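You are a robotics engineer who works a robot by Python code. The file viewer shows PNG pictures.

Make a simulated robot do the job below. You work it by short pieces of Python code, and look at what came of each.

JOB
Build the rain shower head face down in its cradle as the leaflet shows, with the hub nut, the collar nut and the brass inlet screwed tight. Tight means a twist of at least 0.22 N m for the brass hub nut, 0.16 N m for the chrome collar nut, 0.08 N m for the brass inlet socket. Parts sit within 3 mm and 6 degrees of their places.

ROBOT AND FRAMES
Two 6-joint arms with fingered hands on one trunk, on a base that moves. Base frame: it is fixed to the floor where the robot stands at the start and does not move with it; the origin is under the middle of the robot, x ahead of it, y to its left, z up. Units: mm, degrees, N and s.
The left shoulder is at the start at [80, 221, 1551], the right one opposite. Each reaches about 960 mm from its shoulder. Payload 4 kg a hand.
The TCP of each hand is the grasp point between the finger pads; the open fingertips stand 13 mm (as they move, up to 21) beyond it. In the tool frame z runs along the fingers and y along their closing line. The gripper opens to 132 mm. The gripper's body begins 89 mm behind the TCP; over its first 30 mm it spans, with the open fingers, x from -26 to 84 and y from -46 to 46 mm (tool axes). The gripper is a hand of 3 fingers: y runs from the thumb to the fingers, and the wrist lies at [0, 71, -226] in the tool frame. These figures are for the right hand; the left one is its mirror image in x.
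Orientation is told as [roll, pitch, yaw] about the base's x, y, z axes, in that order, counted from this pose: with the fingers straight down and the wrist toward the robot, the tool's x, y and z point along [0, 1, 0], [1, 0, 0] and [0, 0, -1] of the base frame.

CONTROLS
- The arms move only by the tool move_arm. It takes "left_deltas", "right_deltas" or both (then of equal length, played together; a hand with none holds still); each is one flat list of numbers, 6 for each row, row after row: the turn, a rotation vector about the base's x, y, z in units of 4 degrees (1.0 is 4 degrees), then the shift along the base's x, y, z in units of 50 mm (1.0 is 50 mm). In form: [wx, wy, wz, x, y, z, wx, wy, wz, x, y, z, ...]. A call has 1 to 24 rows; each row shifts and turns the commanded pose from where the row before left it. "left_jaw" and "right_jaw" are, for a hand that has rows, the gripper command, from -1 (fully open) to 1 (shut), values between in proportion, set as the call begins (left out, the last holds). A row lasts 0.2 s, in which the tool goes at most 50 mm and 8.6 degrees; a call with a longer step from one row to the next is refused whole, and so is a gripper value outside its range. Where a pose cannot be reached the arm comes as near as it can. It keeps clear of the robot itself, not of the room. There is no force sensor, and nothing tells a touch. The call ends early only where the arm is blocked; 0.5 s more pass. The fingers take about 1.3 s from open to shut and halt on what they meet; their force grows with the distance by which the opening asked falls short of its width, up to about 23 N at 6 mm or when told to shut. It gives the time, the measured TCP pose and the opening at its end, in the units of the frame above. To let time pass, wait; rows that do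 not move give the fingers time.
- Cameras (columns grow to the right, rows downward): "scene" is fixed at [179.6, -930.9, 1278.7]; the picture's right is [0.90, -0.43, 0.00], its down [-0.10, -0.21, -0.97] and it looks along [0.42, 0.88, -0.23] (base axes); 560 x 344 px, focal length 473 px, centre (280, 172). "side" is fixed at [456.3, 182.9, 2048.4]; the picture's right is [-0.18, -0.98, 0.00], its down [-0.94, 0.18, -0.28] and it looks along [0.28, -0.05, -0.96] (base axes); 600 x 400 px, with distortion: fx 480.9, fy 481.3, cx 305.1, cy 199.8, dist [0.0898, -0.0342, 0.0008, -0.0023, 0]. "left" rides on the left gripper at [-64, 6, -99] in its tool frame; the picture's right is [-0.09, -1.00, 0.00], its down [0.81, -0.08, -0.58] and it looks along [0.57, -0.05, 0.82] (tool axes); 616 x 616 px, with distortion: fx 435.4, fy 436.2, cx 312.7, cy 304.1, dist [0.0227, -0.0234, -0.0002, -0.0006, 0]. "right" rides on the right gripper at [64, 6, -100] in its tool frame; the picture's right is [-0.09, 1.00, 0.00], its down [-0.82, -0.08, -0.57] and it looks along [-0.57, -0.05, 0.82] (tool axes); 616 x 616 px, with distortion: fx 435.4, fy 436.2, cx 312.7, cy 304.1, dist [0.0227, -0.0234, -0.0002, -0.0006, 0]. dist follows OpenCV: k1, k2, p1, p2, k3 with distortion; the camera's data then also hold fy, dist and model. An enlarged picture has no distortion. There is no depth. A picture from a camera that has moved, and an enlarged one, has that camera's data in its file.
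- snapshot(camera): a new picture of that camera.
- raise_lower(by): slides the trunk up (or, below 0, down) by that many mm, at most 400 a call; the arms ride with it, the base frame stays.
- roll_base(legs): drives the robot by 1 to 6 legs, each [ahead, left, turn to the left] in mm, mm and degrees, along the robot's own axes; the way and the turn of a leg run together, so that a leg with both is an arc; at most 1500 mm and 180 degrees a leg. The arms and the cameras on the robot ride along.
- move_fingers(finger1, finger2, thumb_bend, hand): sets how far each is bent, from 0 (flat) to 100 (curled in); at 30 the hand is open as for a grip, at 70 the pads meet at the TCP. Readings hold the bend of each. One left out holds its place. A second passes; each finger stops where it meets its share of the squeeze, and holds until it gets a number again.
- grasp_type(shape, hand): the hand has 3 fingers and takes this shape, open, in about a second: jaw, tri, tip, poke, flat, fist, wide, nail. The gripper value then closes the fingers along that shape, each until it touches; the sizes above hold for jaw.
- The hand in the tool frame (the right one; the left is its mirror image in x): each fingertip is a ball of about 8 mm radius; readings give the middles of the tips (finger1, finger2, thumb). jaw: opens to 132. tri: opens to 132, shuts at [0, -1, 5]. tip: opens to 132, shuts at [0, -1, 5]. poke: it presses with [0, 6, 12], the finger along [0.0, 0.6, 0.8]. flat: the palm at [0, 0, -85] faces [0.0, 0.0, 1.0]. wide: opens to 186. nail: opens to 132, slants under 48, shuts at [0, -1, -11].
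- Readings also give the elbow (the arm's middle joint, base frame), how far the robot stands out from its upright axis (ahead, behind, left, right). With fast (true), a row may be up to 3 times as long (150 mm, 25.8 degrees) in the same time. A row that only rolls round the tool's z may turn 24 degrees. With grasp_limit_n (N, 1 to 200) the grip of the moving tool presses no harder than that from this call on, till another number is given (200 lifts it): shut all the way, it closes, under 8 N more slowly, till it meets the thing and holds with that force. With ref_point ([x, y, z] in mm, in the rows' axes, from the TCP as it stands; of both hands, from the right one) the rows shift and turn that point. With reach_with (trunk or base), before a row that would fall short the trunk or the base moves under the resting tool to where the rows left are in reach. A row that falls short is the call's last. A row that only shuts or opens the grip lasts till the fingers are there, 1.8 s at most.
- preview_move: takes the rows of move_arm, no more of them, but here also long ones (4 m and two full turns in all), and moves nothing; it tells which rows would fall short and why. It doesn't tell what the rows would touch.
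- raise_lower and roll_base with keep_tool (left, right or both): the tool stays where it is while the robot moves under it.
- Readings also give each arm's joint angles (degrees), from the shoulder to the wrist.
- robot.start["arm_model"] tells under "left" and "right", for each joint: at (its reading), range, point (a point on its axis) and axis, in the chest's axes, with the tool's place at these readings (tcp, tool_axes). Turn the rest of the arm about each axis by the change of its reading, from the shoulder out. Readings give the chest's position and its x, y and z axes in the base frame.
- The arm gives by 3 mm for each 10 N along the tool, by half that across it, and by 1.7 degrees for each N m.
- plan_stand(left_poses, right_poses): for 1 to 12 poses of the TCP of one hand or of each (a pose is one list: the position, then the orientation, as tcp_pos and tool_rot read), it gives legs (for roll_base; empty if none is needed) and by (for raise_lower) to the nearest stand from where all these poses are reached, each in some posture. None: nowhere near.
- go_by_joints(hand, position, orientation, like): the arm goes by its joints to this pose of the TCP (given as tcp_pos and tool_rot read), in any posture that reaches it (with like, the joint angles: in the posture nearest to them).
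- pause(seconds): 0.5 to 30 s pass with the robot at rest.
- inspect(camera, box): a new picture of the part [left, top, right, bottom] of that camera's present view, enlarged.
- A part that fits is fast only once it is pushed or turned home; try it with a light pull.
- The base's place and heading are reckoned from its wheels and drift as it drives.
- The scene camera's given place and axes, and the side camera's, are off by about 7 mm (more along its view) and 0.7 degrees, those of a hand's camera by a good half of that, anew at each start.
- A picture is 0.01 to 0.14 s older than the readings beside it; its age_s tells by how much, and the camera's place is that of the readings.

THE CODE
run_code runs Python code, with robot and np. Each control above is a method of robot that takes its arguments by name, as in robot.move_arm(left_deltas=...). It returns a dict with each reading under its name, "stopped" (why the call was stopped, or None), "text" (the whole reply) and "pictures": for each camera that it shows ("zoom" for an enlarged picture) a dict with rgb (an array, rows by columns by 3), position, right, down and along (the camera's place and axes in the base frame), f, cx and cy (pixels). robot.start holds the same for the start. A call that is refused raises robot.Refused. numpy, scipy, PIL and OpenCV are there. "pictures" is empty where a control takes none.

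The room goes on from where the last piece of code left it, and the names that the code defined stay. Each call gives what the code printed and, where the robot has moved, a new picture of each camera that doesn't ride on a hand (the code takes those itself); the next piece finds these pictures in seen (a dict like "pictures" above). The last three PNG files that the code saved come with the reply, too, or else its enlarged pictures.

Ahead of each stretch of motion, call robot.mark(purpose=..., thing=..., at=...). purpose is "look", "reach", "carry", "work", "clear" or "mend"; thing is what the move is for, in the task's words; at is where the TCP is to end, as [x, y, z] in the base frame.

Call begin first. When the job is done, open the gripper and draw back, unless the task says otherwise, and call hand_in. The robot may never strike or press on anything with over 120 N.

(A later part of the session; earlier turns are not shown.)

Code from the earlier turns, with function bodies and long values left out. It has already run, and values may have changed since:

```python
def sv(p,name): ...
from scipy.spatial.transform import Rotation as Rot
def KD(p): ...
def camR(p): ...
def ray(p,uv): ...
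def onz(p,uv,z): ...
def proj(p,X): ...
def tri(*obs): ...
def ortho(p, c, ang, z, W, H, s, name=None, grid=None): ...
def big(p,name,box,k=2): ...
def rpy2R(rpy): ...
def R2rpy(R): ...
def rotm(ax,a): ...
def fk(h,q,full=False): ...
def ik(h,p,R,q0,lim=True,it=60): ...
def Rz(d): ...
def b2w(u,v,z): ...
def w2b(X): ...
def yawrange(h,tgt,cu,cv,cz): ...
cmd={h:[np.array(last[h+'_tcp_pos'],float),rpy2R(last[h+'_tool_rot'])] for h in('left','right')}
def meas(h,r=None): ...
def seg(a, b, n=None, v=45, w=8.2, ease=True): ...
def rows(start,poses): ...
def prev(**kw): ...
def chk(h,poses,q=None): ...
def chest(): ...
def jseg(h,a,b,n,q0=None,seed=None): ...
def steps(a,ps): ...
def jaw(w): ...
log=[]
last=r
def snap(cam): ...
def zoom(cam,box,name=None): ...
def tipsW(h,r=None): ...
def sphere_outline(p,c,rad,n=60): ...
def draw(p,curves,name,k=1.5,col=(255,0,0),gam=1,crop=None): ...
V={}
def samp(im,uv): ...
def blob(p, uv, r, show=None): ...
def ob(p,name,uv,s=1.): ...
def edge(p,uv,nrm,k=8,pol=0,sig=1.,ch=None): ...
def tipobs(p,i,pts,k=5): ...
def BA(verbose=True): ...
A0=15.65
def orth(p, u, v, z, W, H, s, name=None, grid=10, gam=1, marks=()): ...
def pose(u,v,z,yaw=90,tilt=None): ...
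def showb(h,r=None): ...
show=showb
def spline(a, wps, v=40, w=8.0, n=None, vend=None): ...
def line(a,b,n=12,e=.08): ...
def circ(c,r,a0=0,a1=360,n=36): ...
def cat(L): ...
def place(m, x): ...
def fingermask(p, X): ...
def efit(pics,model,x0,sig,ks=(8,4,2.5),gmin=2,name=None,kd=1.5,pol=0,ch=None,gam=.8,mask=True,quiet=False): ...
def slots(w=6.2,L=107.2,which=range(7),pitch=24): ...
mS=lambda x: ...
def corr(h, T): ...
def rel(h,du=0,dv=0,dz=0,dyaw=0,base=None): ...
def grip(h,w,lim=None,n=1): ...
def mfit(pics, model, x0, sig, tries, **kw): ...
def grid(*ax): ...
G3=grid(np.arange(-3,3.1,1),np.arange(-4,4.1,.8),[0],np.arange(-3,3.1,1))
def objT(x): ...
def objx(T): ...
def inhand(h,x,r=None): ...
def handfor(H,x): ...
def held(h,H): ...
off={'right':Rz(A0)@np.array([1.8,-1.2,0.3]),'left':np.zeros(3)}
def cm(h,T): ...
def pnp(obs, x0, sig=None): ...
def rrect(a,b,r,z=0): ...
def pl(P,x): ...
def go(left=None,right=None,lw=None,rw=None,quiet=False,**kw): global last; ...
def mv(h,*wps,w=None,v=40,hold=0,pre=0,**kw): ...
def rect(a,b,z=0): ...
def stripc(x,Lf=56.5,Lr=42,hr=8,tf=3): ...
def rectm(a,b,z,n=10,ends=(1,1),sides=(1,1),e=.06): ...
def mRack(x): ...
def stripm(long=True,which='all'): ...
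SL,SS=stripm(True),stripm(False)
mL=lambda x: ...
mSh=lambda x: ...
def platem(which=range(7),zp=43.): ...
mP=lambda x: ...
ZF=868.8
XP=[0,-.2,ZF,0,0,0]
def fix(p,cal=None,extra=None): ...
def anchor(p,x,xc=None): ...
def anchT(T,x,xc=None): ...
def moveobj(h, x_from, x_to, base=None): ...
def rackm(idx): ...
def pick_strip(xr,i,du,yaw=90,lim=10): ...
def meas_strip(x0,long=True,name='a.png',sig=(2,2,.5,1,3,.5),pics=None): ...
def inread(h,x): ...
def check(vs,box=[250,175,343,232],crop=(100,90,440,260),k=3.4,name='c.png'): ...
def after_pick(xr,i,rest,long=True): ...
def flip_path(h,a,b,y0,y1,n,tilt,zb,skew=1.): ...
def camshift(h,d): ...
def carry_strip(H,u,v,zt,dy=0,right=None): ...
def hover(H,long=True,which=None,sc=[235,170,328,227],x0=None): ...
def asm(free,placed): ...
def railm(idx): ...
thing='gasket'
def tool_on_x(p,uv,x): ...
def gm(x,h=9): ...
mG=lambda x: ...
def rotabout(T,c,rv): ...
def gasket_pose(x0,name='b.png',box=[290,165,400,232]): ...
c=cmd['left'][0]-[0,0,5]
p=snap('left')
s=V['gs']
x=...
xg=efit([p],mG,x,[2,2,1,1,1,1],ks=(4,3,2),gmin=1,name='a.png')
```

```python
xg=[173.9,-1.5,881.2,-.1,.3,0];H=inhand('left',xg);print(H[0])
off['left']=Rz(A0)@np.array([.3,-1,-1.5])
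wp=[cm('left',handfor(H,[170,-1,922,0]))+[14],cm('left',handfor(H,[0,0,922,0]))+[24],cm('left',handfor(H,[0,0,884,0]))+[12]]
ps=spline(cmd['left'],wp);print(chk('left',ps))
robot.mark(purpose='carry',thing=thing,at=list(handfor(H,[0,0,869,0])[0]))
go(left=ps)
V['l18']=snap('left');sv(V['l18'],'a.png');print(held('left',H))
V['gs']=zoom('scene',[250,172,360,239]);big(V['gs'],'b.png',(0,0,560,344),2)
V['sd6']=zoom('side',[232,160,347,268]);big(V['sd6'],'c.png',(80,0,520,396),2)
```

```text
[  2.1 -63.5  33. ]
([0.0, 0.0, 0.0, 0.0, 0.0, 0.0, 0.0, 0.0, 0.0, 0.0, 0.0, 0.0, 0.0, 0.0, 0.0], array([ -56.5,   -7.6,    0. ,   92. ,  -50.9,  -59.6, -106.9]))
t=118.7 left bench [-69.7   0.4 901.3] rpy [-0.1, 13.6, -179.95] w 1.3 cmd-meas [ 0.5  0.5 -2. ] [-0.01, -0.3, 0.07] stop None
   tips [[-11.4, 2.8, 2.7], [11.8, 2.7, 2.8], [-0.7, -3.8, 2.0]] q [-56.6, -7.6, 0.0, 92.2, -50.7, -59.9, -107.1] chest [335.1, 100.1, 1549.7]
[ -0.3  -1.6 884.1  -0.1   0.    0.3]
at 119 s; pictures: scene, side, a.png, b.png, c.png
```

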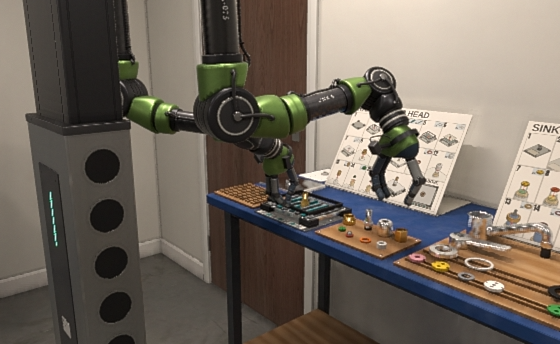

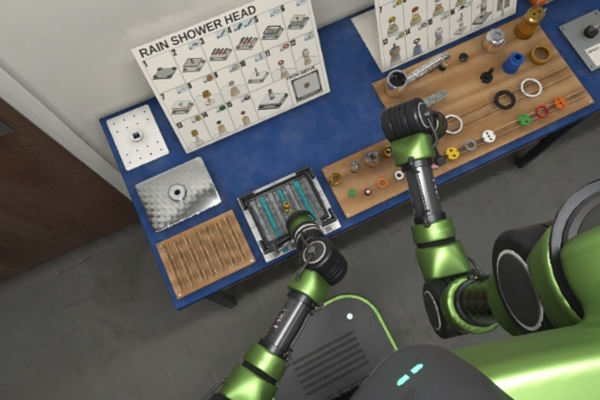

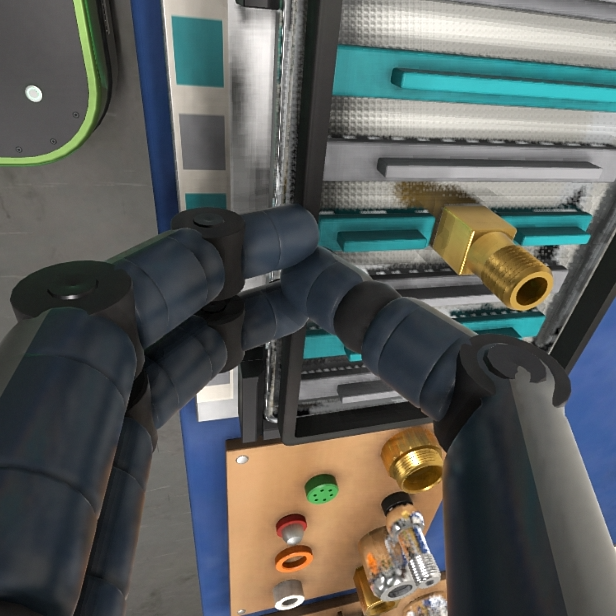

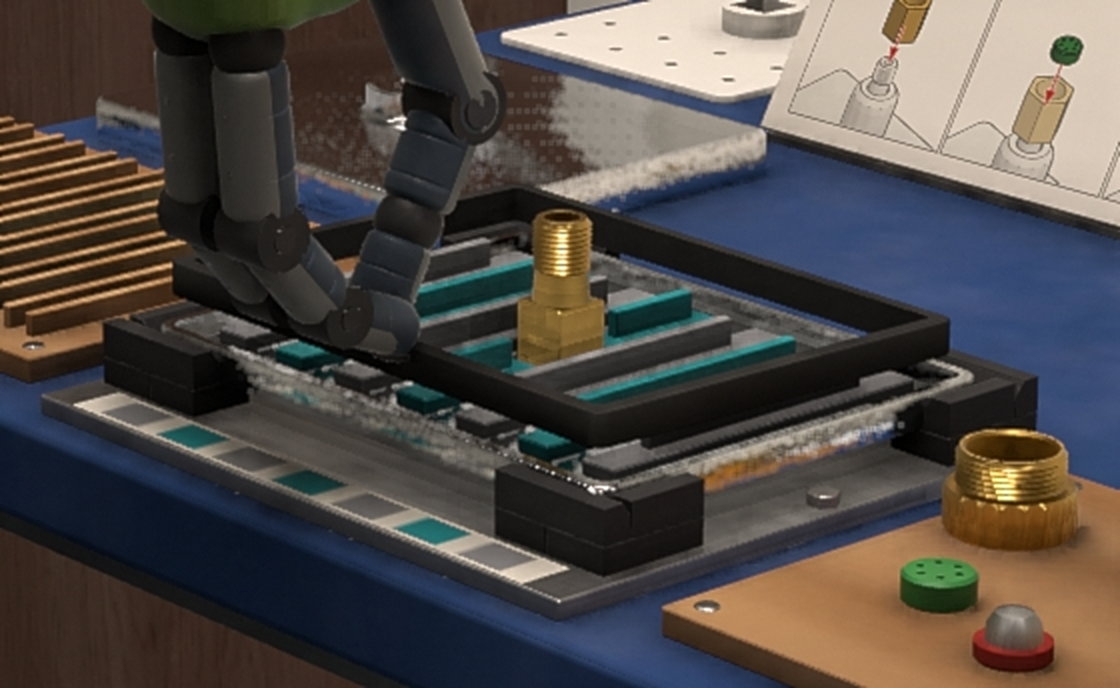

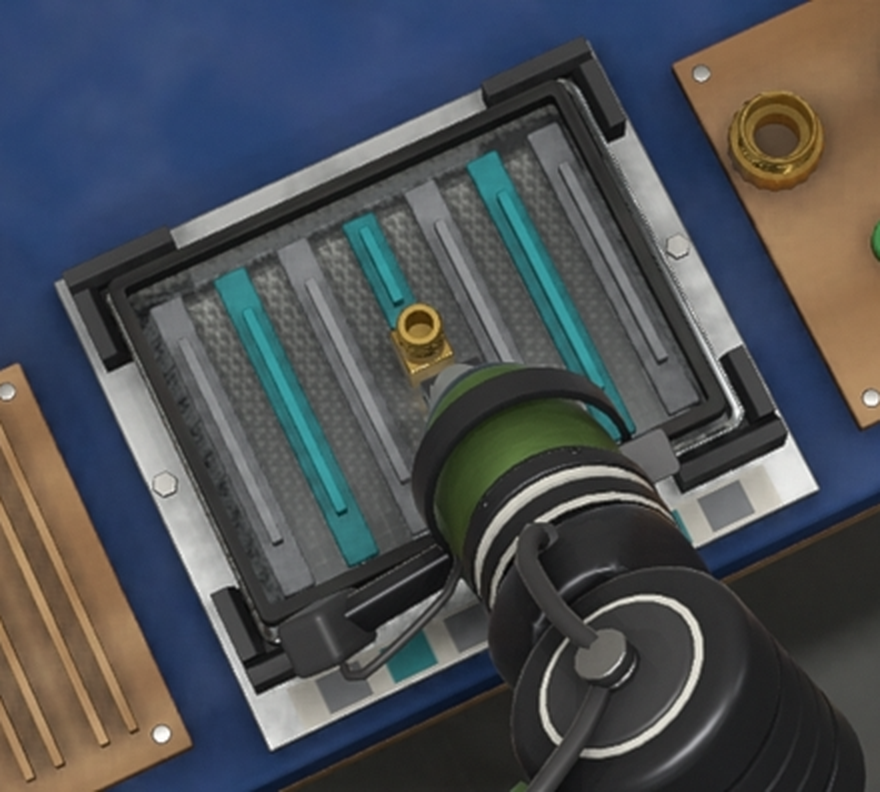

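```python
s=V['gs'];d=V['sd6']
x=pnp([(s,m,np.array(uv)/2) for m,uv in[((-65,-85,0),(598,446)),((65,-85,9),(947,321)),((-65,85,9),(174,260)),((65,85,9),(518,188))]]+[(d,m,np.array(uv)/2+[80,0]) for m,uv in[((61,81,9),(123,293)),((61,-81,9),(555,92)),((-61,-81,9),(711,399)),((-61,81,9),(272,602))]],[0,0,884,0,0,0])
xg=efit([d,s],mG,x,[1,1,1,1,1,1],ks=(2,1.5),gmin=1.5)
AS=cat([(SL[0]+[0,v,4.6],SL[1]) for v in(72,48,24,-24,-48,-72)]+[circ((0,0,43),7,n=24),circ((0,0,43),4.9,n=18)])
xp=efit([d],lambda x:place(AS,x),XP,[1,1,0,1,0,0],ks=(2,1.5))
draw(fix(d),[pl(rect(66,86,9),xg),pl(rect(61,81,9),xg),pl(rrect(67,87,3,7),xp)],'a.png',k=2.6,gam=.6,crop=(90,10,500,360))
draw(fix(s),[pl(rect(66,86,9),xg),pl(rect(66,86,0),xg)],'b.png',k=2,gam=.6)
xl=mfit(V['l18'],lambda x:place(AS,x),[0,0,870,0,0,0],[3,3,3,1,.4,.4],G3,ks=(4,2,2))
xg2=efit([anchor(V['l18'],xl,xp)],mG,xg,[2,2,.5,1,.3,.3],ks=(4,3,2),gmin=1,name='c.png')
```

```text
pnp [-0.88, 1.96, 881.86, 0.09, 0.08, 1.43] rms 0.93
fit [-0.42, 3.1, 882.34, 0.1, 0.47, 0.79] n 274 med 0.55 inl 0.8
fit [-0.24, 0.18, 868.8, 0.15, 0.0, 0.0] n 460 med 0.91 inl 0.75
fit [-1.28, 0.59, 869.85, -0.09, -0.21, 0.69] n 251 med 0.8 inl 0.67
fit [-0.72, 2.21, 882.3, 0.12, 0.49, 0.76] n 48 med 0.34 inl 0.98
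at 119 s; pictures: a.png, b.png, c.png
```

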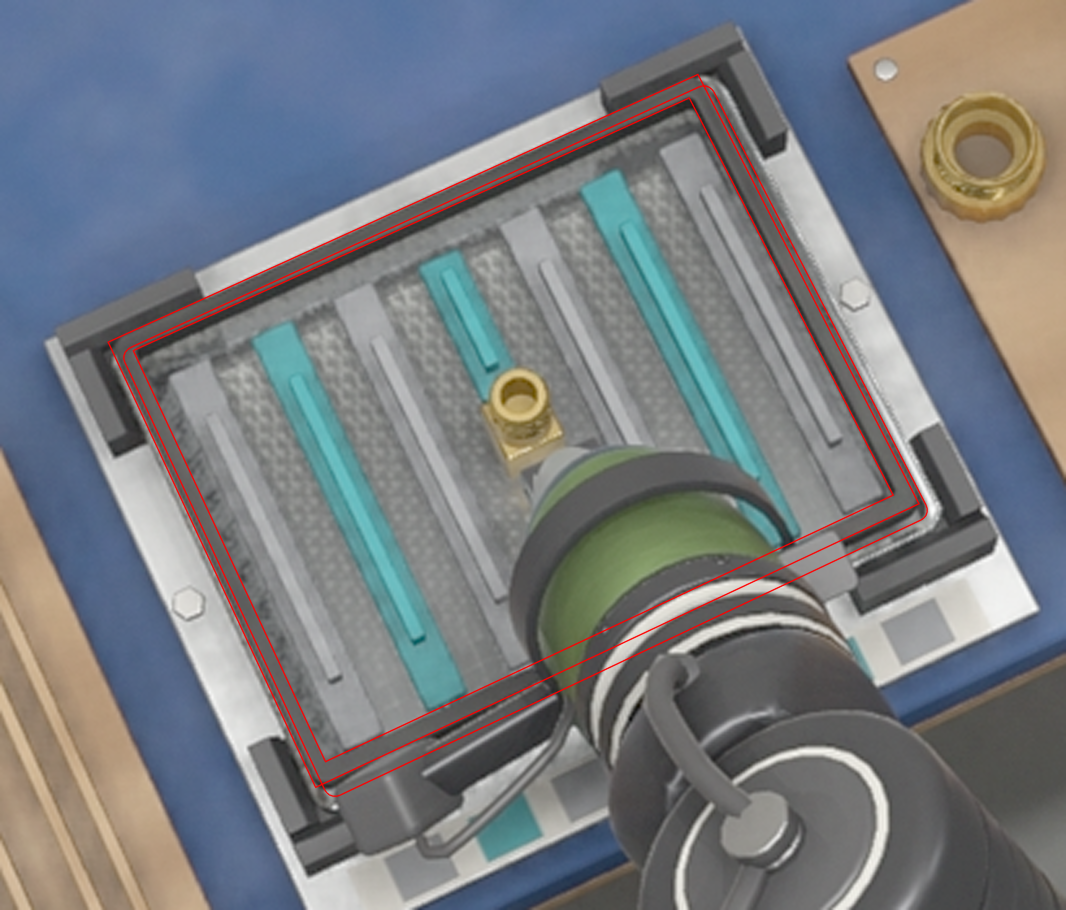

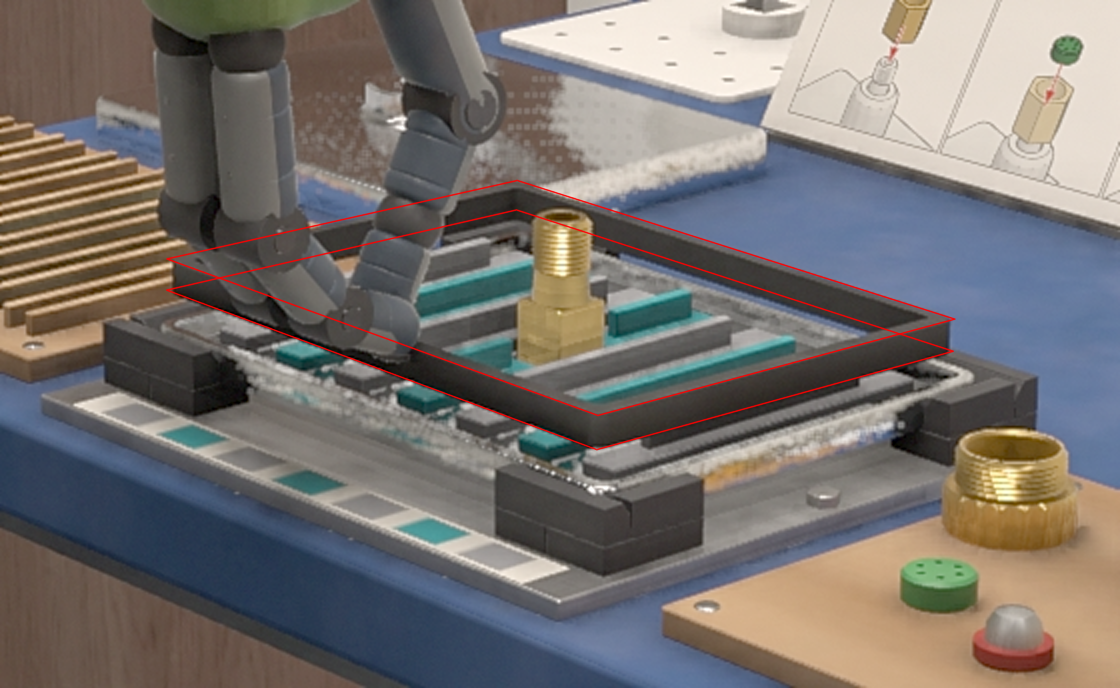

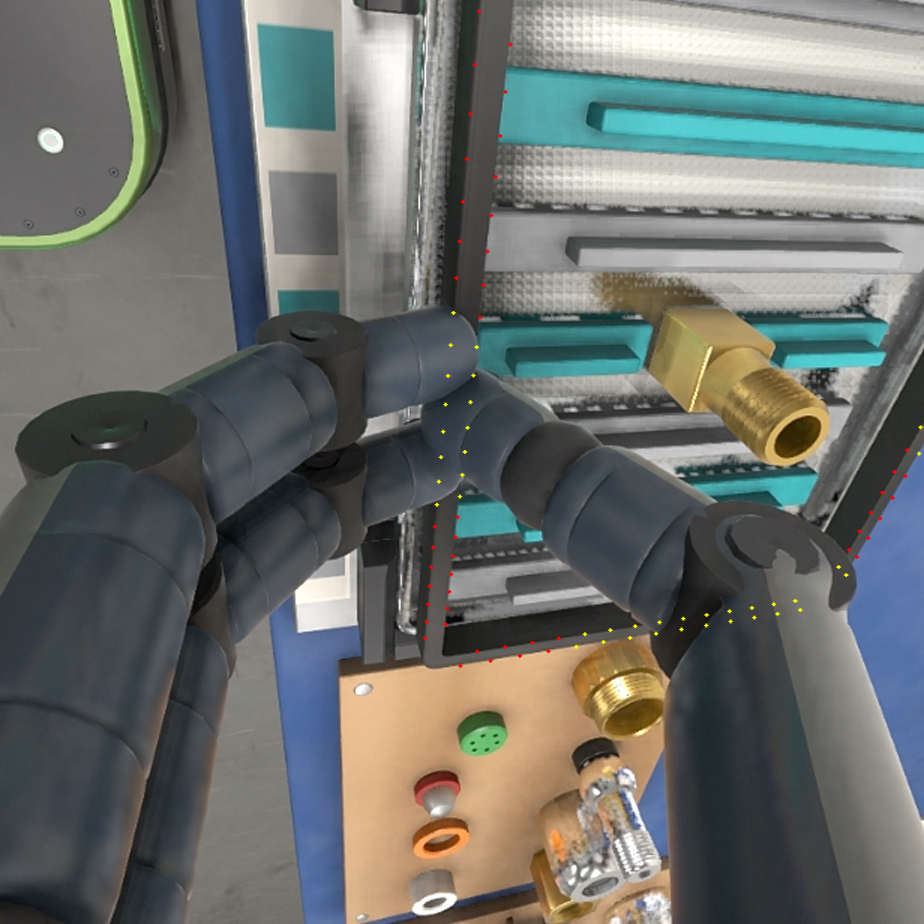

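```python
xg0=[-.65,2.4,882.3,.1,.4,.9]
mv('left',moveobj('left',xg0,[-.25,.15,879,.12,0,.6])+[3],moveobj('left',xg0,[-.25,.15,870.5,.12,0,.4])+[3.5])
V['gs']=zoom('scene',[250,172,360,239]);big(V['gs'],'b.png',(0,0,560,344),2)
V['sd6']=zoom('side',[232,160,347,268]);big(V['sd6'],'c.png',(80,0,520,396),2)
xg=efit([V['sd6'],V['gs']],mG,[-.25,.15,871,.1,0,0],[1,1,1,1,1,1],ks=(3,2,1.5),gmin=1.5)
```

```text
t=120.1 left bench [-68.9  -0.  888.5] rpy [0.5, 14.2, -179.85] w 1.3 cmd-meas [-0.1 -1.2 -1.6] [0.17, -0.2, 0.14] stop None
   tips [[-11.4, 2.8, 2.7], [11.8, 2.7, 2.8], [-0.7, -3.8, 2.0]] q [-57.1, -7.2, 0.0, 89.6, -52.4, -58.3, -104.0] chest [335.2, 100.1, 1549.7]
fit [-0.28, -0.09, 870.72, 0.25, -0.26, 0.01] n 274 med 0.57 inl 0.86
at 120 s; pictures: scene, side, b.png, c.png
```

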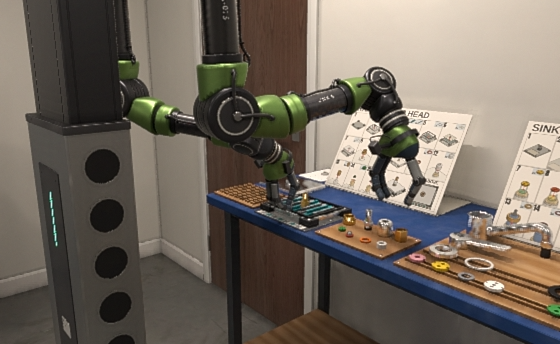

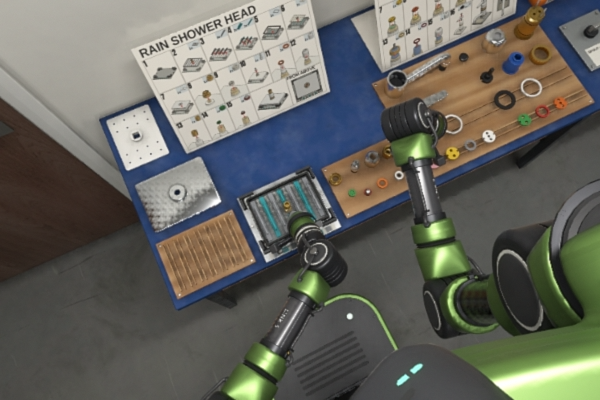

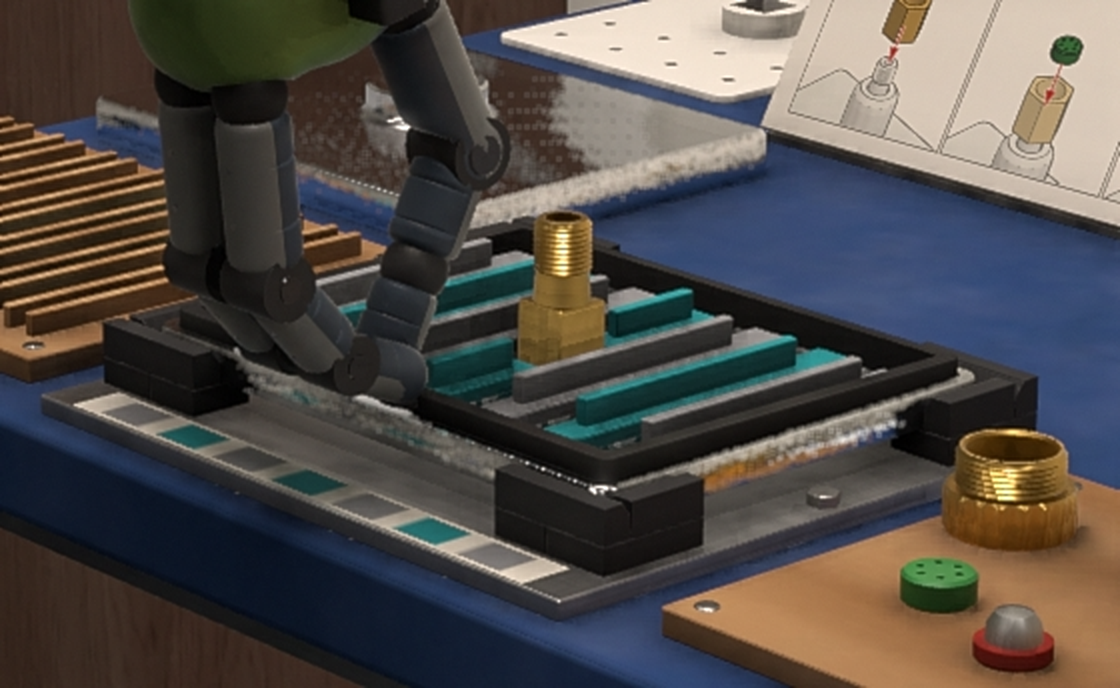

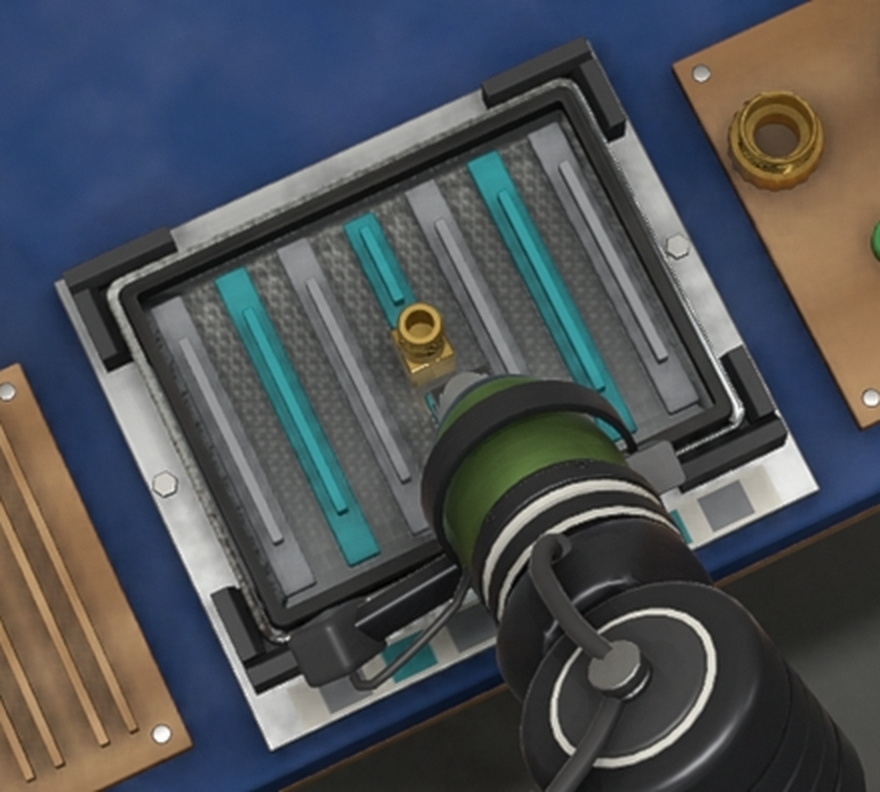

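```python
robot.mark(purpose='clear',thing=thing,at=list(b2w(-69,0,905)))
go(left=[rel('left',dz=z) for z in(.5,2,4,7,12,17)],lw=8)
V['gs']=zoom('scene',[250,172,360,239])
V['sd6']=zoom('side',[232,160,347,268])
xg=efit([V['sd6'],V['gs']],mG,[-.25,.15,869,.1,0,0],[1,1,1,1,1,1],ks=(3,2,1.5),gmin=1.5)
draw(fix(V['gs']),[pl(rect(66,86,9),[-.25,.15,ZF,.1])],'c.png',k=2,gam=.6)
V['ws']=zoom('scene',[262,160,355,217]);big(V['ws'],'a.png',(0,0,560,344),2)
V['wd']=zoom('side',[90,100,190,175]);orth(V['wd'],350,267,855,160,190,5,'b.png')
```

```text
t=122.2 left bench [-67.5   0.1 905.6] rpy [0.4, 14.2, -179.85] w 8.6 cmd-meas [-1.5 -1.3 -1.7] [0.08, -0.2, 0.12] stop None
   tips [[-11.7, 12.8, 3.6], [12.6, 12.2, 4.9], [0.1, -13.0, 4.2]] q [-57.0, -7.8, 0.0, 93.0, -51.1, -60.0, -106.6] chest [335.2, 100.0, 1549.7]
fit [-0.12, 0.07, 869.56, 0.12, 0.19, -0.29] n 278 med 0.48 inl 0.83
at 122 s; pictures: scene, side, c.png, a.png, b.png
```

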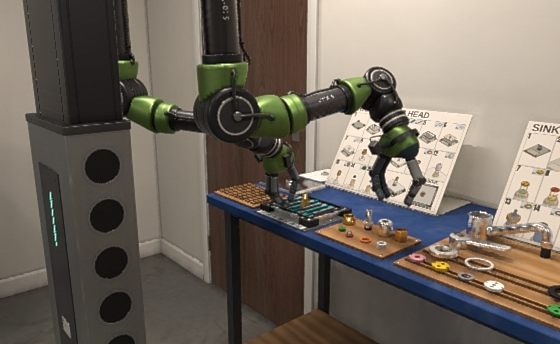

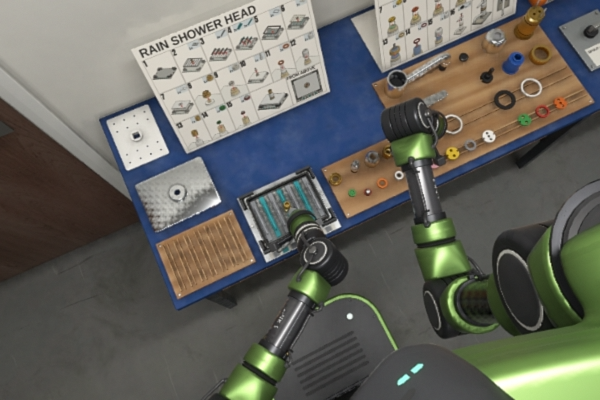

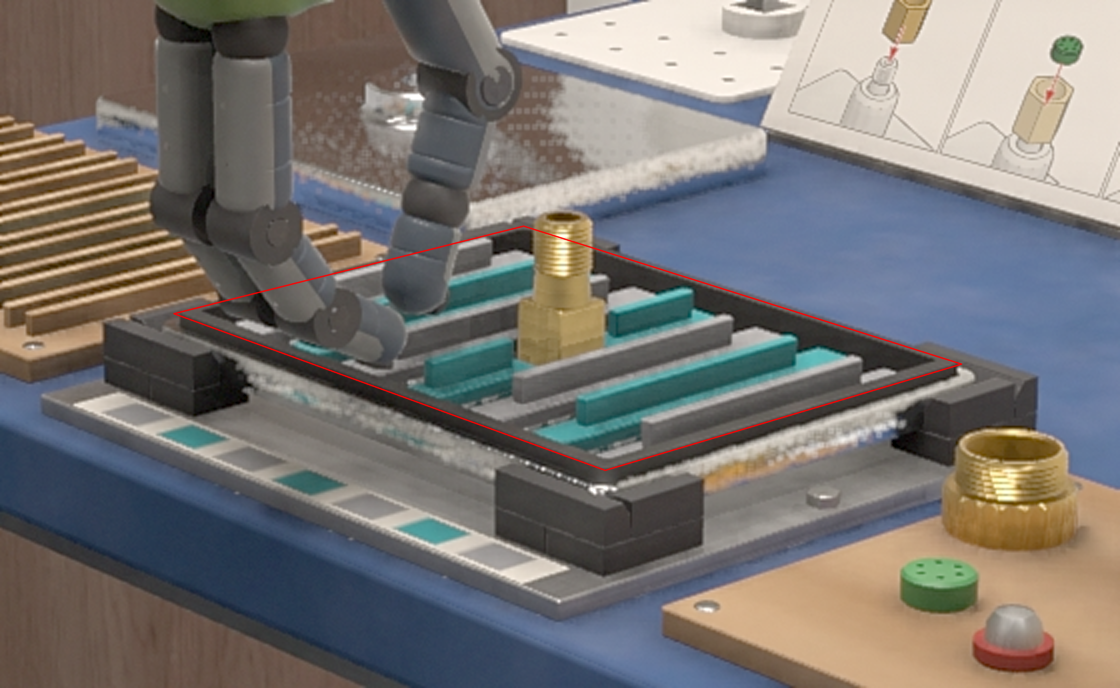

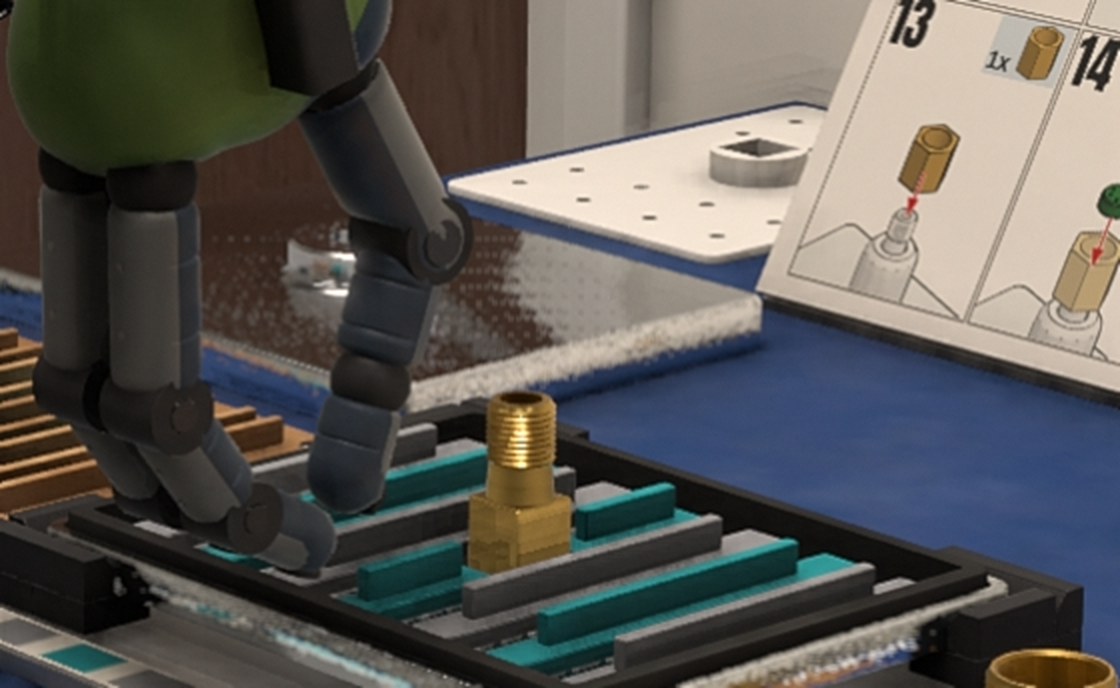

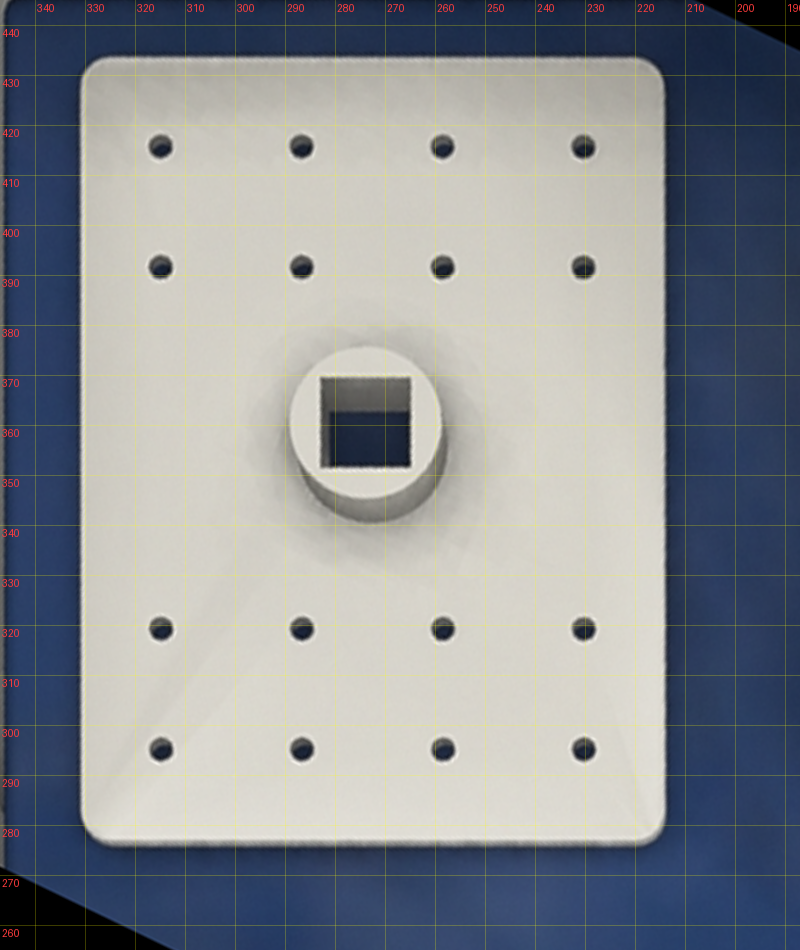

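```python
def ikb(h,T,cz=None,seed=None):
    c,C=chest();c=c.copy()
    if cz is not None:c[2]=cz
    best=None
    for q0 in ([seed] if seed is not None else []) +[[0,40,0,40,30,-60,120.],[0,40,0,40,-30,-60,-120.],[0,40,0,50,40,-90,90.],[0,40,0,50,-40,-90,-90.]]:
        q,e=ik(h,C.T@(T[0]-c),C.T@T[1],q0,it=80)
        if best is None or e<best[1]-.5:best=(q,e)
        if e<.3:break
    return best
print(w2b(chest()[0]))
for cz in(1400,1370,1340):
    for y in(-160,-165,-170,-175,150,160,165,170):
        q,e=ikb('left',pose(355.5,272.6,868,y),cz);print(cz,y,q,round(e,1))
for cz in(1550,1585):
    for y in(-75,-80,-85,60,70,75):
        print(cz,y,[ (round(ikb('left',pose(0,0,z,y),cz)[0][5]),round(ikb('left',pose(0,0,z,y),cz)[1])) for z in(897,935)])
for cz in(1370,):
    for y in(60,70,75,120):
        print(cz,y,[ (ikb('left',pose(0,0,z,y),cz)) for z in(897,935)])
```

```text
[-449.6   48.8 1549.7]
1400 -160 [  -2.4   64.2    0.     2.   -25.   -30.7 -141.5] 15.8
1400 -165 [  -1.9   64.1    0.     2.   -19.7  -28.8 -150.2] 13.5
1400 -170 [  -1.4   54.6    0.    21.8  -10.2  -37.4 -163.7] 11.5
1400 -175 [  -0.8   64.8    0.     2.    -6.8  -25.4 -169.9] 9.9
1400 150 [  2.7  53.8   0.   24.2  26.7 -46.2 134.7] 20.6
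1400 160 [  1.8  64.2   0.    2.   25.8 -31.  140.4] 16.1
1400 165 [  1.3  64.1   0.    2.   20.7 -29.  149. ] 13.8
1400 170 [  0.8  54.5   0.   22.   11.  -37.6 162.7] 12.1
1370 -160 [  -2.4   61.1    0.    13.1  -22.3  -38.5 -145.1] 0.0
1370 -165 [  -1.9   57.6    0.    20.3  -16.   -40.2 -155. ] 0.0
1370 -170 [  -1.3   56.3    0.    22.8  -10.5  -40.2 -163.6] 0.0
1370 -175 [  -0.8   55.7    0.    24.1   -5.1  -40.1 -172. ] 0.2
1370 150 [  2.7  66.1   0.    2.5  34.  -38.1 125.6] 7.2
1370 160 [  1.8  61.5   0.   12.1  23.5 -38.2 143.7] 0.3
1370 165 [  1.3  57.9   0.   19.7  17.  -40.1 153.8] 0.0
1370 170 [  0.8  56.5   0.   22.5  11.5 -40.2 162.5] 0.0
1340 -160 [  -2.4   54.2    0.    32.1  -18.   -50.  -151.1] 0.0
1340 -165 [  -1.9   53.4    0.    33.8  -13.6  -49.2 -158.3] 0.0
1340 -170 [  -1.3   52.8    0.    34.9   -9.   -48.7 -165.7] 0.0
1340 -175 [  -0.8   52.5    0.    35.5   -4.4  -48.3 -172. ] 4.0
1340 150 [  2.7  57.4   0.   25.9  26.9 -51.5 135.8] 0.0
1340 160 [  1.8  54.4   0.   31.8  18.8 -50.  150.2] 0.0
1340 165 [  1.3  53.5   0.   33.6  14.4 -49.3 157.5] 0.0
1340 170 [  0.8  52.9   0.   34.8   9.8 -48.7 164.8] 0.0
1550 -75 [(-112, 0), (-115, 21)]
1550 -80 [(-111, 0), (-115, 12)]
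1550 -85 [(-109, 0), (-115, 3)]
1550 60 [(-88, 0), (-93, 0)]
1550 70 [(-82, 0), (-87, 0)]
1550 75 [(-79, 0), (-84, 0)]
1585 -75 [(-104, 0), (-113, 0)]
1585 -80 [(-103, 0), (-111, 0)]
1585 -85 [(-102, 0), (-110, 0)]
1585 60 [(-82, 0), (-88, 0)]
1585 70 [(-77, 0), (-82, 0)]
1585 75 [(-74, 0), (-79, 0)]
1370 60 [(array([ -27.4,   14.9,    0. ,   99.1,   43.3, -110.1,  103.8]), np.float64(6.278707762509204e-05)), (array([ -27.4,   16.9,    0. ,  103. ,   45. , -114.3,  108.2]), np.float64(0.00025709531769658507))]
1370 70 [(array([ -27.5,   13.1,    0. ,  101.6,   41.4, -104.5,  111.3]), np.float64(0.00010237256612046671)), (array([ -27.4,   15.2,    0. ,  105.4,   42.6, -108.9,  115.5]), np.float64(0.0003929717244871192))]
1370 75 [(array([ -27.6,   12.2,    0. ,  102.8,   40.1, -101.7,  115.2]), np.float64(0.00012969887524726649)), (array([ -27.6,   14.3,    0. ,  106.6,   41.1, -106.2,  119.2]), np.float64(0.00048253889718223955))]
1370 120 [(array([-32. ,   6. ,   0. , 110.9,  18.3, -81. , 154.4]), np.float64(0.0011683448046652012)), (array([-32. ,   8.3,   0. , 114.8,  18.1, -86.9, 156.4]), np.float64(0.003388983509242874))]
at 122 s; pictures: none, as the robot has not moved
```

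```python
for y in(90,110,130):print(y,ikb('right',pose(-30,-315,980,y),1358),ikb('right',pose(-30,-315,980,y),1585))
wp=[cm('left',pose(-66,15,935,-178,[0,-10,0])),cm('left',pose(120,200,1040,-170)),cm('left',pose(355.5,272.6,1092,-168))]
ps=spline(cmd['left'],wp,v=45);print(chk('left',ps));r=prev(left=ps)
V['cd']=zoom('side',[128,150,228,236]);orth(V['cd'],162,235,866,200,160,5,'a.png')
V['cs']=zoom('scene',[252,160,345,217])
```

```text
90 (array([  12.4,    6.6,    0. ,  128.6,  -45. , -115. , -129.5]), np.float64(9.205800888008499)) (array([  12.5,   -5.1,    0. ,  101. ,  -39.2,  -87. , -102.9]), np.float64(0.026212951991570373))
110 (array([  14. ,    3.5,    0. ,  132.4,  -34.4, -107.7, -142.5]), np.float64(9.215869296647935e-05)) (array([  14.1,   -8.5,    0. ,  104.4,  -34. ,  -74.1, -120.4]), np.float64(7.053691544616083e-05))
130 (array([  17.1,    1.1,    0. ,  135.3,  -21.3, -100.7, -157.3]), np.float64(0.00024160156231644903)) (array([  17.2,  -11.2,    0. ,  106.8,  -23.6,  -62.7, -142. ]), np.float64(0.0002271406273268881))
([0.0, 0.0, 0.0, 0.0, 0.0, 0.0, 0.0, 0.0, 0.0, 0.0, 0.0, 0.0, 0.0, 0.0], array([  -1.6,   52.5,    0. ,   37.6,  -10.6,  -51.5, -163.2]))
every row is in reach
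left fingertips at the last pose, as now bent (base frame): [[1035.0, 537.0, 1087.0], [1046.0, 516.0, 1087.0], [1062.0, 538.0, 1088.0]]
at 122 s; pictures: scene, side, a.png
```

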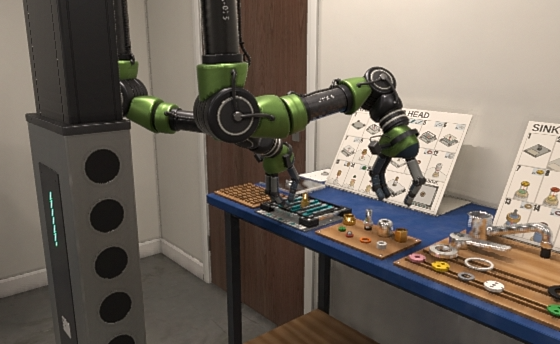

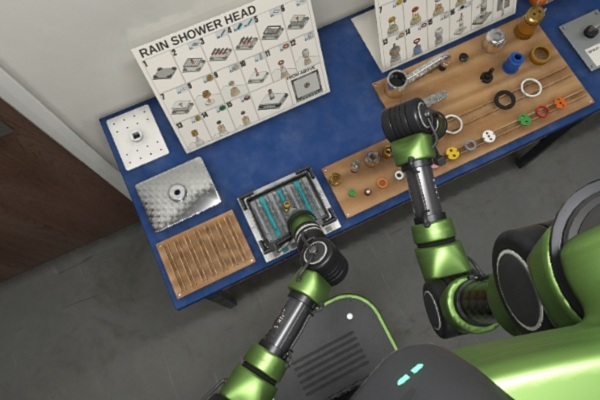

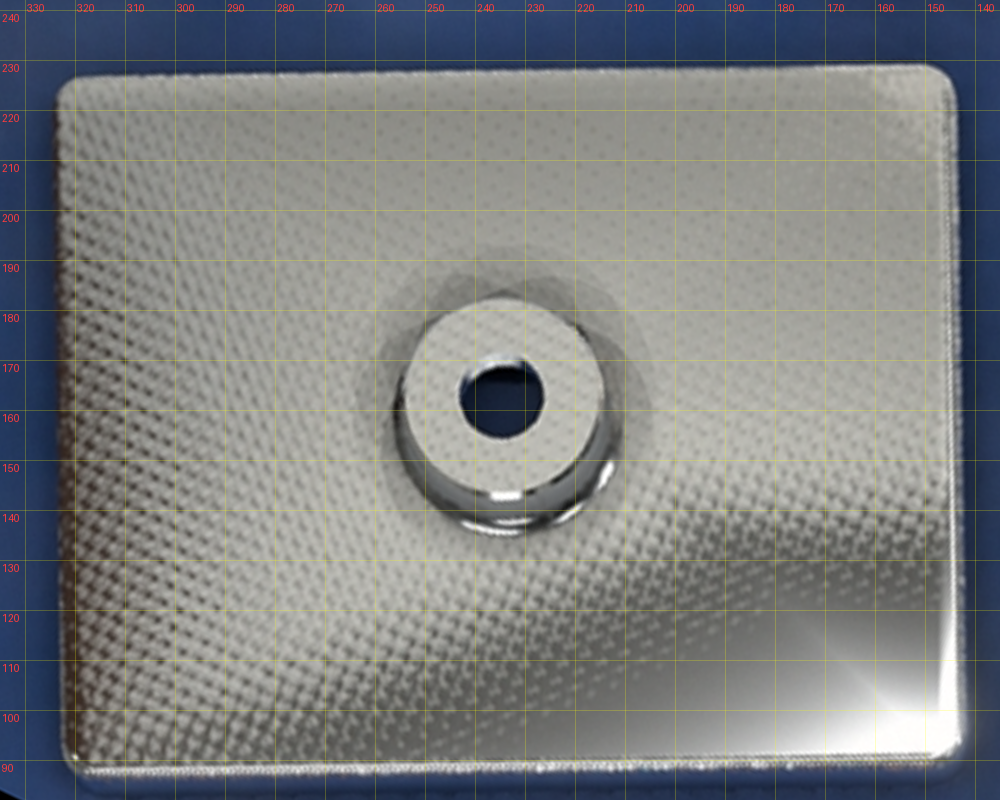

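```python
thing='white plate'
robot.mark(purpose='reach',thing=thing,at=list(b2w(355.5,272.6,868)))
go(left=ps,right=spline(cmd['right'],[cm('right',pose(-30,-315,980,112))],w=3),lw=50)
def trunk(by,keep=None):
    global last
    o={h:[cmd[h][0]-meas(h)[0],cmd[h][1]@meas(h)[1].T] for h in cmd}
    r=robot.raise_lower(by=by,**({'keep_tool':keep} if keep else {}));last=r;log.append(r)
    for h in cmd: cmd[h]=[meas(h)[0]+off[h],meas(h)[1]];show(h)
    print(r['text'].split('elbow')[-1]);return r
trunk(-188,'right')
V['l19']=snap('left');sv(V['l19'],'a.png')
```

```text
t=126.3 left bench [ 356.1  270.8 1092.7] rpy [0.0, -0.1, -168.15] w 50.6 cmd-meas [-0.3  0.8 -2.2] [0.02, -0.1, 0.15] stop None
   tips [[-12.5, 33.0, 4.9], [11.8, 33.6, 4.4], [-0.2, -33.8, 3.5]] q [-1.8, 50.5, 0.0, 42.3, -10.4, -53.9, -163.7] chest [336.9, 101.6, 1550.6]
t=126.3 right bench [ -30.  -315.8  979.6] rpy [-0.0, 0.1, 112.15] w 45.4 cmd-meas [ 1.2 -0.4  0. ] [0.09, 0.04, -0.15] stop None
   tips [[13.0, 29.5, 4.6], [-11.2, 30.2, 5.1], [-0.5, -30.9, 4.7]] q [15.1, -9.4, 0.0, 111.1, -31.9, -77.0, -126.4] chest [336.9, 101.6, 1550.6]
t=129.8 left bench [354.1 271.8 903. ] rpy [0.0, -0.1, -168.05] w 50.6 cmd-meas [ 0.3 -1.  -1.5] [0.0, 0.0, 0.0] stop None
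   tips [[-12.5, 33.0, 4.9], [11.8, 33.6, 4.4], [-0.2, -33.8, 3.5]] q [-1.9, 50.3, 0.0, 42.5, -10.4, -54.0, -163.7] chest [338.0, 101.5, 1363.2]
t=129.8 right bench [ -30.8 -316.7  981.1] rpy [-0.0, 0.1, 112.15] w 45.4 cmd-meas [ 1.2 -1.2 -0.4] [0.0, 0.0, 0.0] stop None
   tips [[13.0, 29.5, 4.6], [-11.2, 30.2, 5.1], [-0.5, -30.9, 4.7]] q [15.2, 2.2, 0.0, 133.3, -32.3, -105.8, -144.2] chest [338.0, 101.5, 1363.2]
: [524.5, -87.8, 988.1]
trunk travel left (down, up): [-615.0, 225.0]
robot x, y, heading: [331.3, 100.4, 16.4]
stands out: [880.0, 290.0, 301.0, 440.0]
chest position: [338.0, 101.5, 1363.2]
chest axes: [[0.96, 0.2799, -0.003], [-0.2799, 0.96, 0.0002], [0.003, 0.0006, 1.0]]
at 130 s; pictures: scene, side, a.png
```

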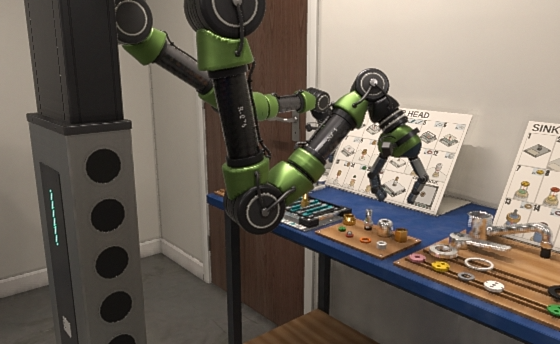

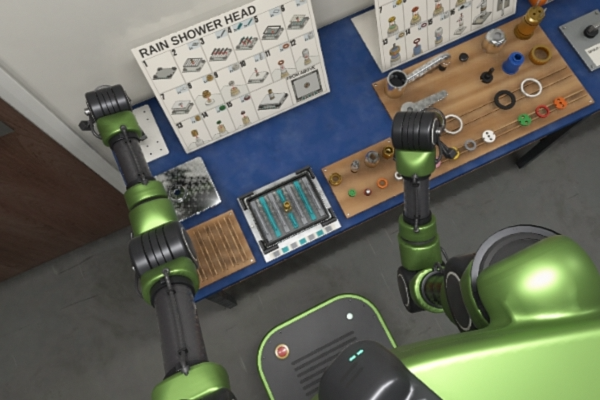

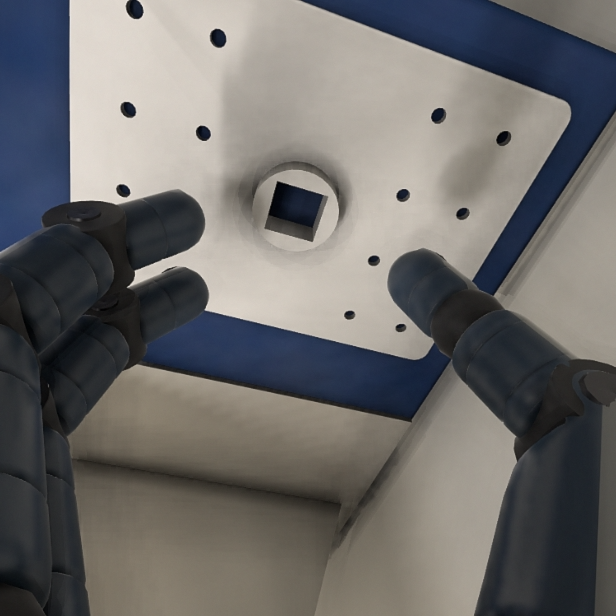

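```python
def wm(hb=9,rb=15,sq=9,outline=True):
    S=[circ((a,b,0),2.4,n=10,a1=324) for a in(-42.15,-14.05,14.05,42.15) for b in(-60.1,-36.1,36.1,60.1)]
    if outline:S.append(rectm(58.2,78.2,0,10,e=.1))
    S+=[circ((0,0,hb),rb,n=30),line((-sq,sq,hb),(sq,sq,hb),6),line((sq,sq,hb),(sq,-sq,hb),6),line((sq,-sq,hb),(-sq,-sq,hb),6),line((-sq,-sq,hb),(-sq,sq,hb),6)]
    return cat(S)
mWf=lambda x:place(wm(*x[6:9]),x[:6])
xw=mfit(V['l19'],mWf,[355.5,272.6,855.5,-90,0,0,9,15,9],[3,3,3,1,.4,.4,2,1,1],grid(np.arange(-4,4.1,.8),np.arange(-4,4.1,.8),[-2,0,2]),ks=(4,2,2),name='a.png',gmin=1)
```

```text
fit [352.86, 273.19, 853.86, -90.17, 0.0, 0.25, 8.9, 15.05, 8.98] n 180 med 0.24 inl 0.99
at 130 s; pictures: a.png
```

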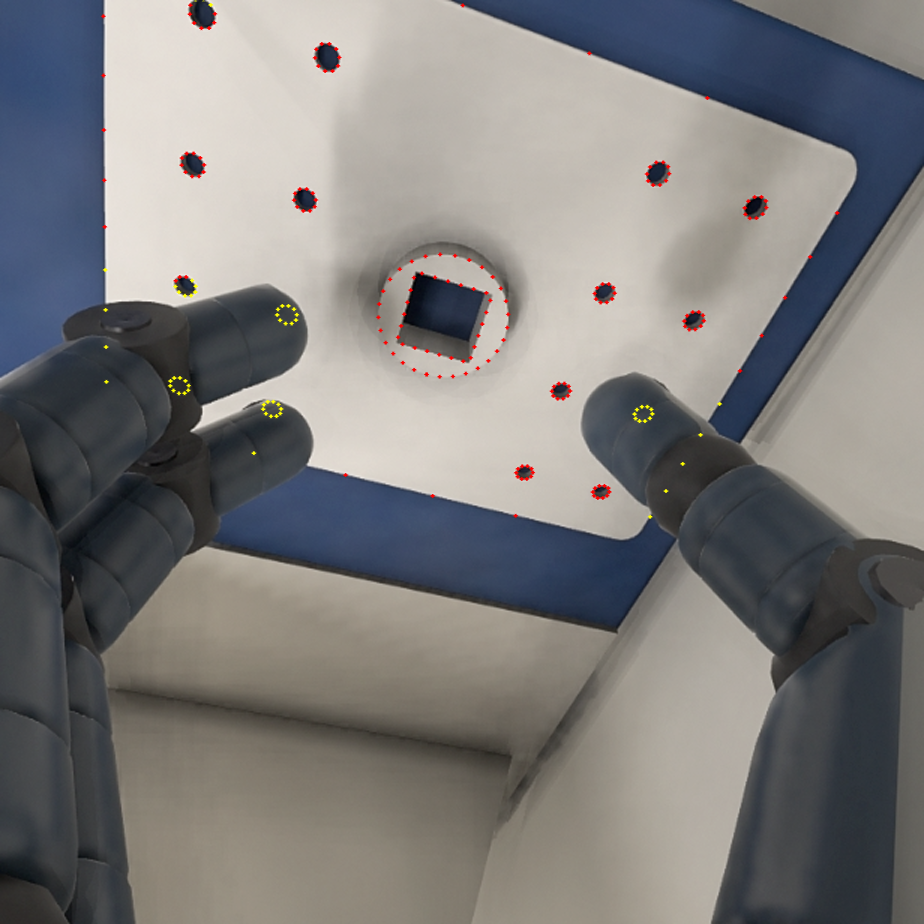

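```python
WM=wm(8.9,15.05,9);mW=lambda x:place(WM,x)
def at_obj(c,z,yaw,yc=0,xc=0,tilt=None):
    T=pose(c[0],c[1],z,yaw,tilt);T[0]=T[0]-T[1]@np.array([xc,yc,0]);return T
T=corr('left',at_obj(xw[:2],866.4,-168,1.2,tilt=[0,.8,0]))
mv('left',rel('left',dz=8,base=T)+[16],T+[6],w=42)
grip('left',0,lim=9)
V['l20']=snap('left')
xw2=mfit(V['l20'],mW,xw[:6],[3,3,3,1,1,1],G3,ks=(4,2,2),name='a.png',gmin=1);H=inhand('left',xw2);print(H[0])
```

```text
t=131.2 left bench [356.2 273.  867.2] rpy [-0.2, -0.9, -168.05] w 42.0 cmd-meas [-1.9 -0.6 -2.3] [-0.01, -0.12, 0.05] stop None
   tips [[-12.4, 28.8, 4.9], [12.1, 29.6, 5.1], [0.8, -29.9, 4.2]] q [-1.7, 53.8, 0.0, 29.8, -11.6, -45.7, -161.8] chest [337.7, 101.4, 1363.2]
t=132.4 left bench [356.5 272.9 867.3] rpy [-0.2, -0.8, -168.05] w 20.8 cmd-meas [-2.2 -0.5 -2.4] [-0.03, -0.02, 0.05] stop None
   tips [[-11.5, 20.4, 4.7], [12.2, 23.1, 5.5], [-0.1, -17.6, 4.7]] q [-1.7, 53.8, 0.0, 29.8, -11.6, -45.6, -161.7] chest [337.7, 101.3, 1363.2]
fit [352.34, 271.34, 855.25, -90.12, -0.1, 0.43] n 153 med 0.06 inl 0.97
[ 0.7  4.2 12.1]
at 132 s; pictures: scene, side, a.png
```

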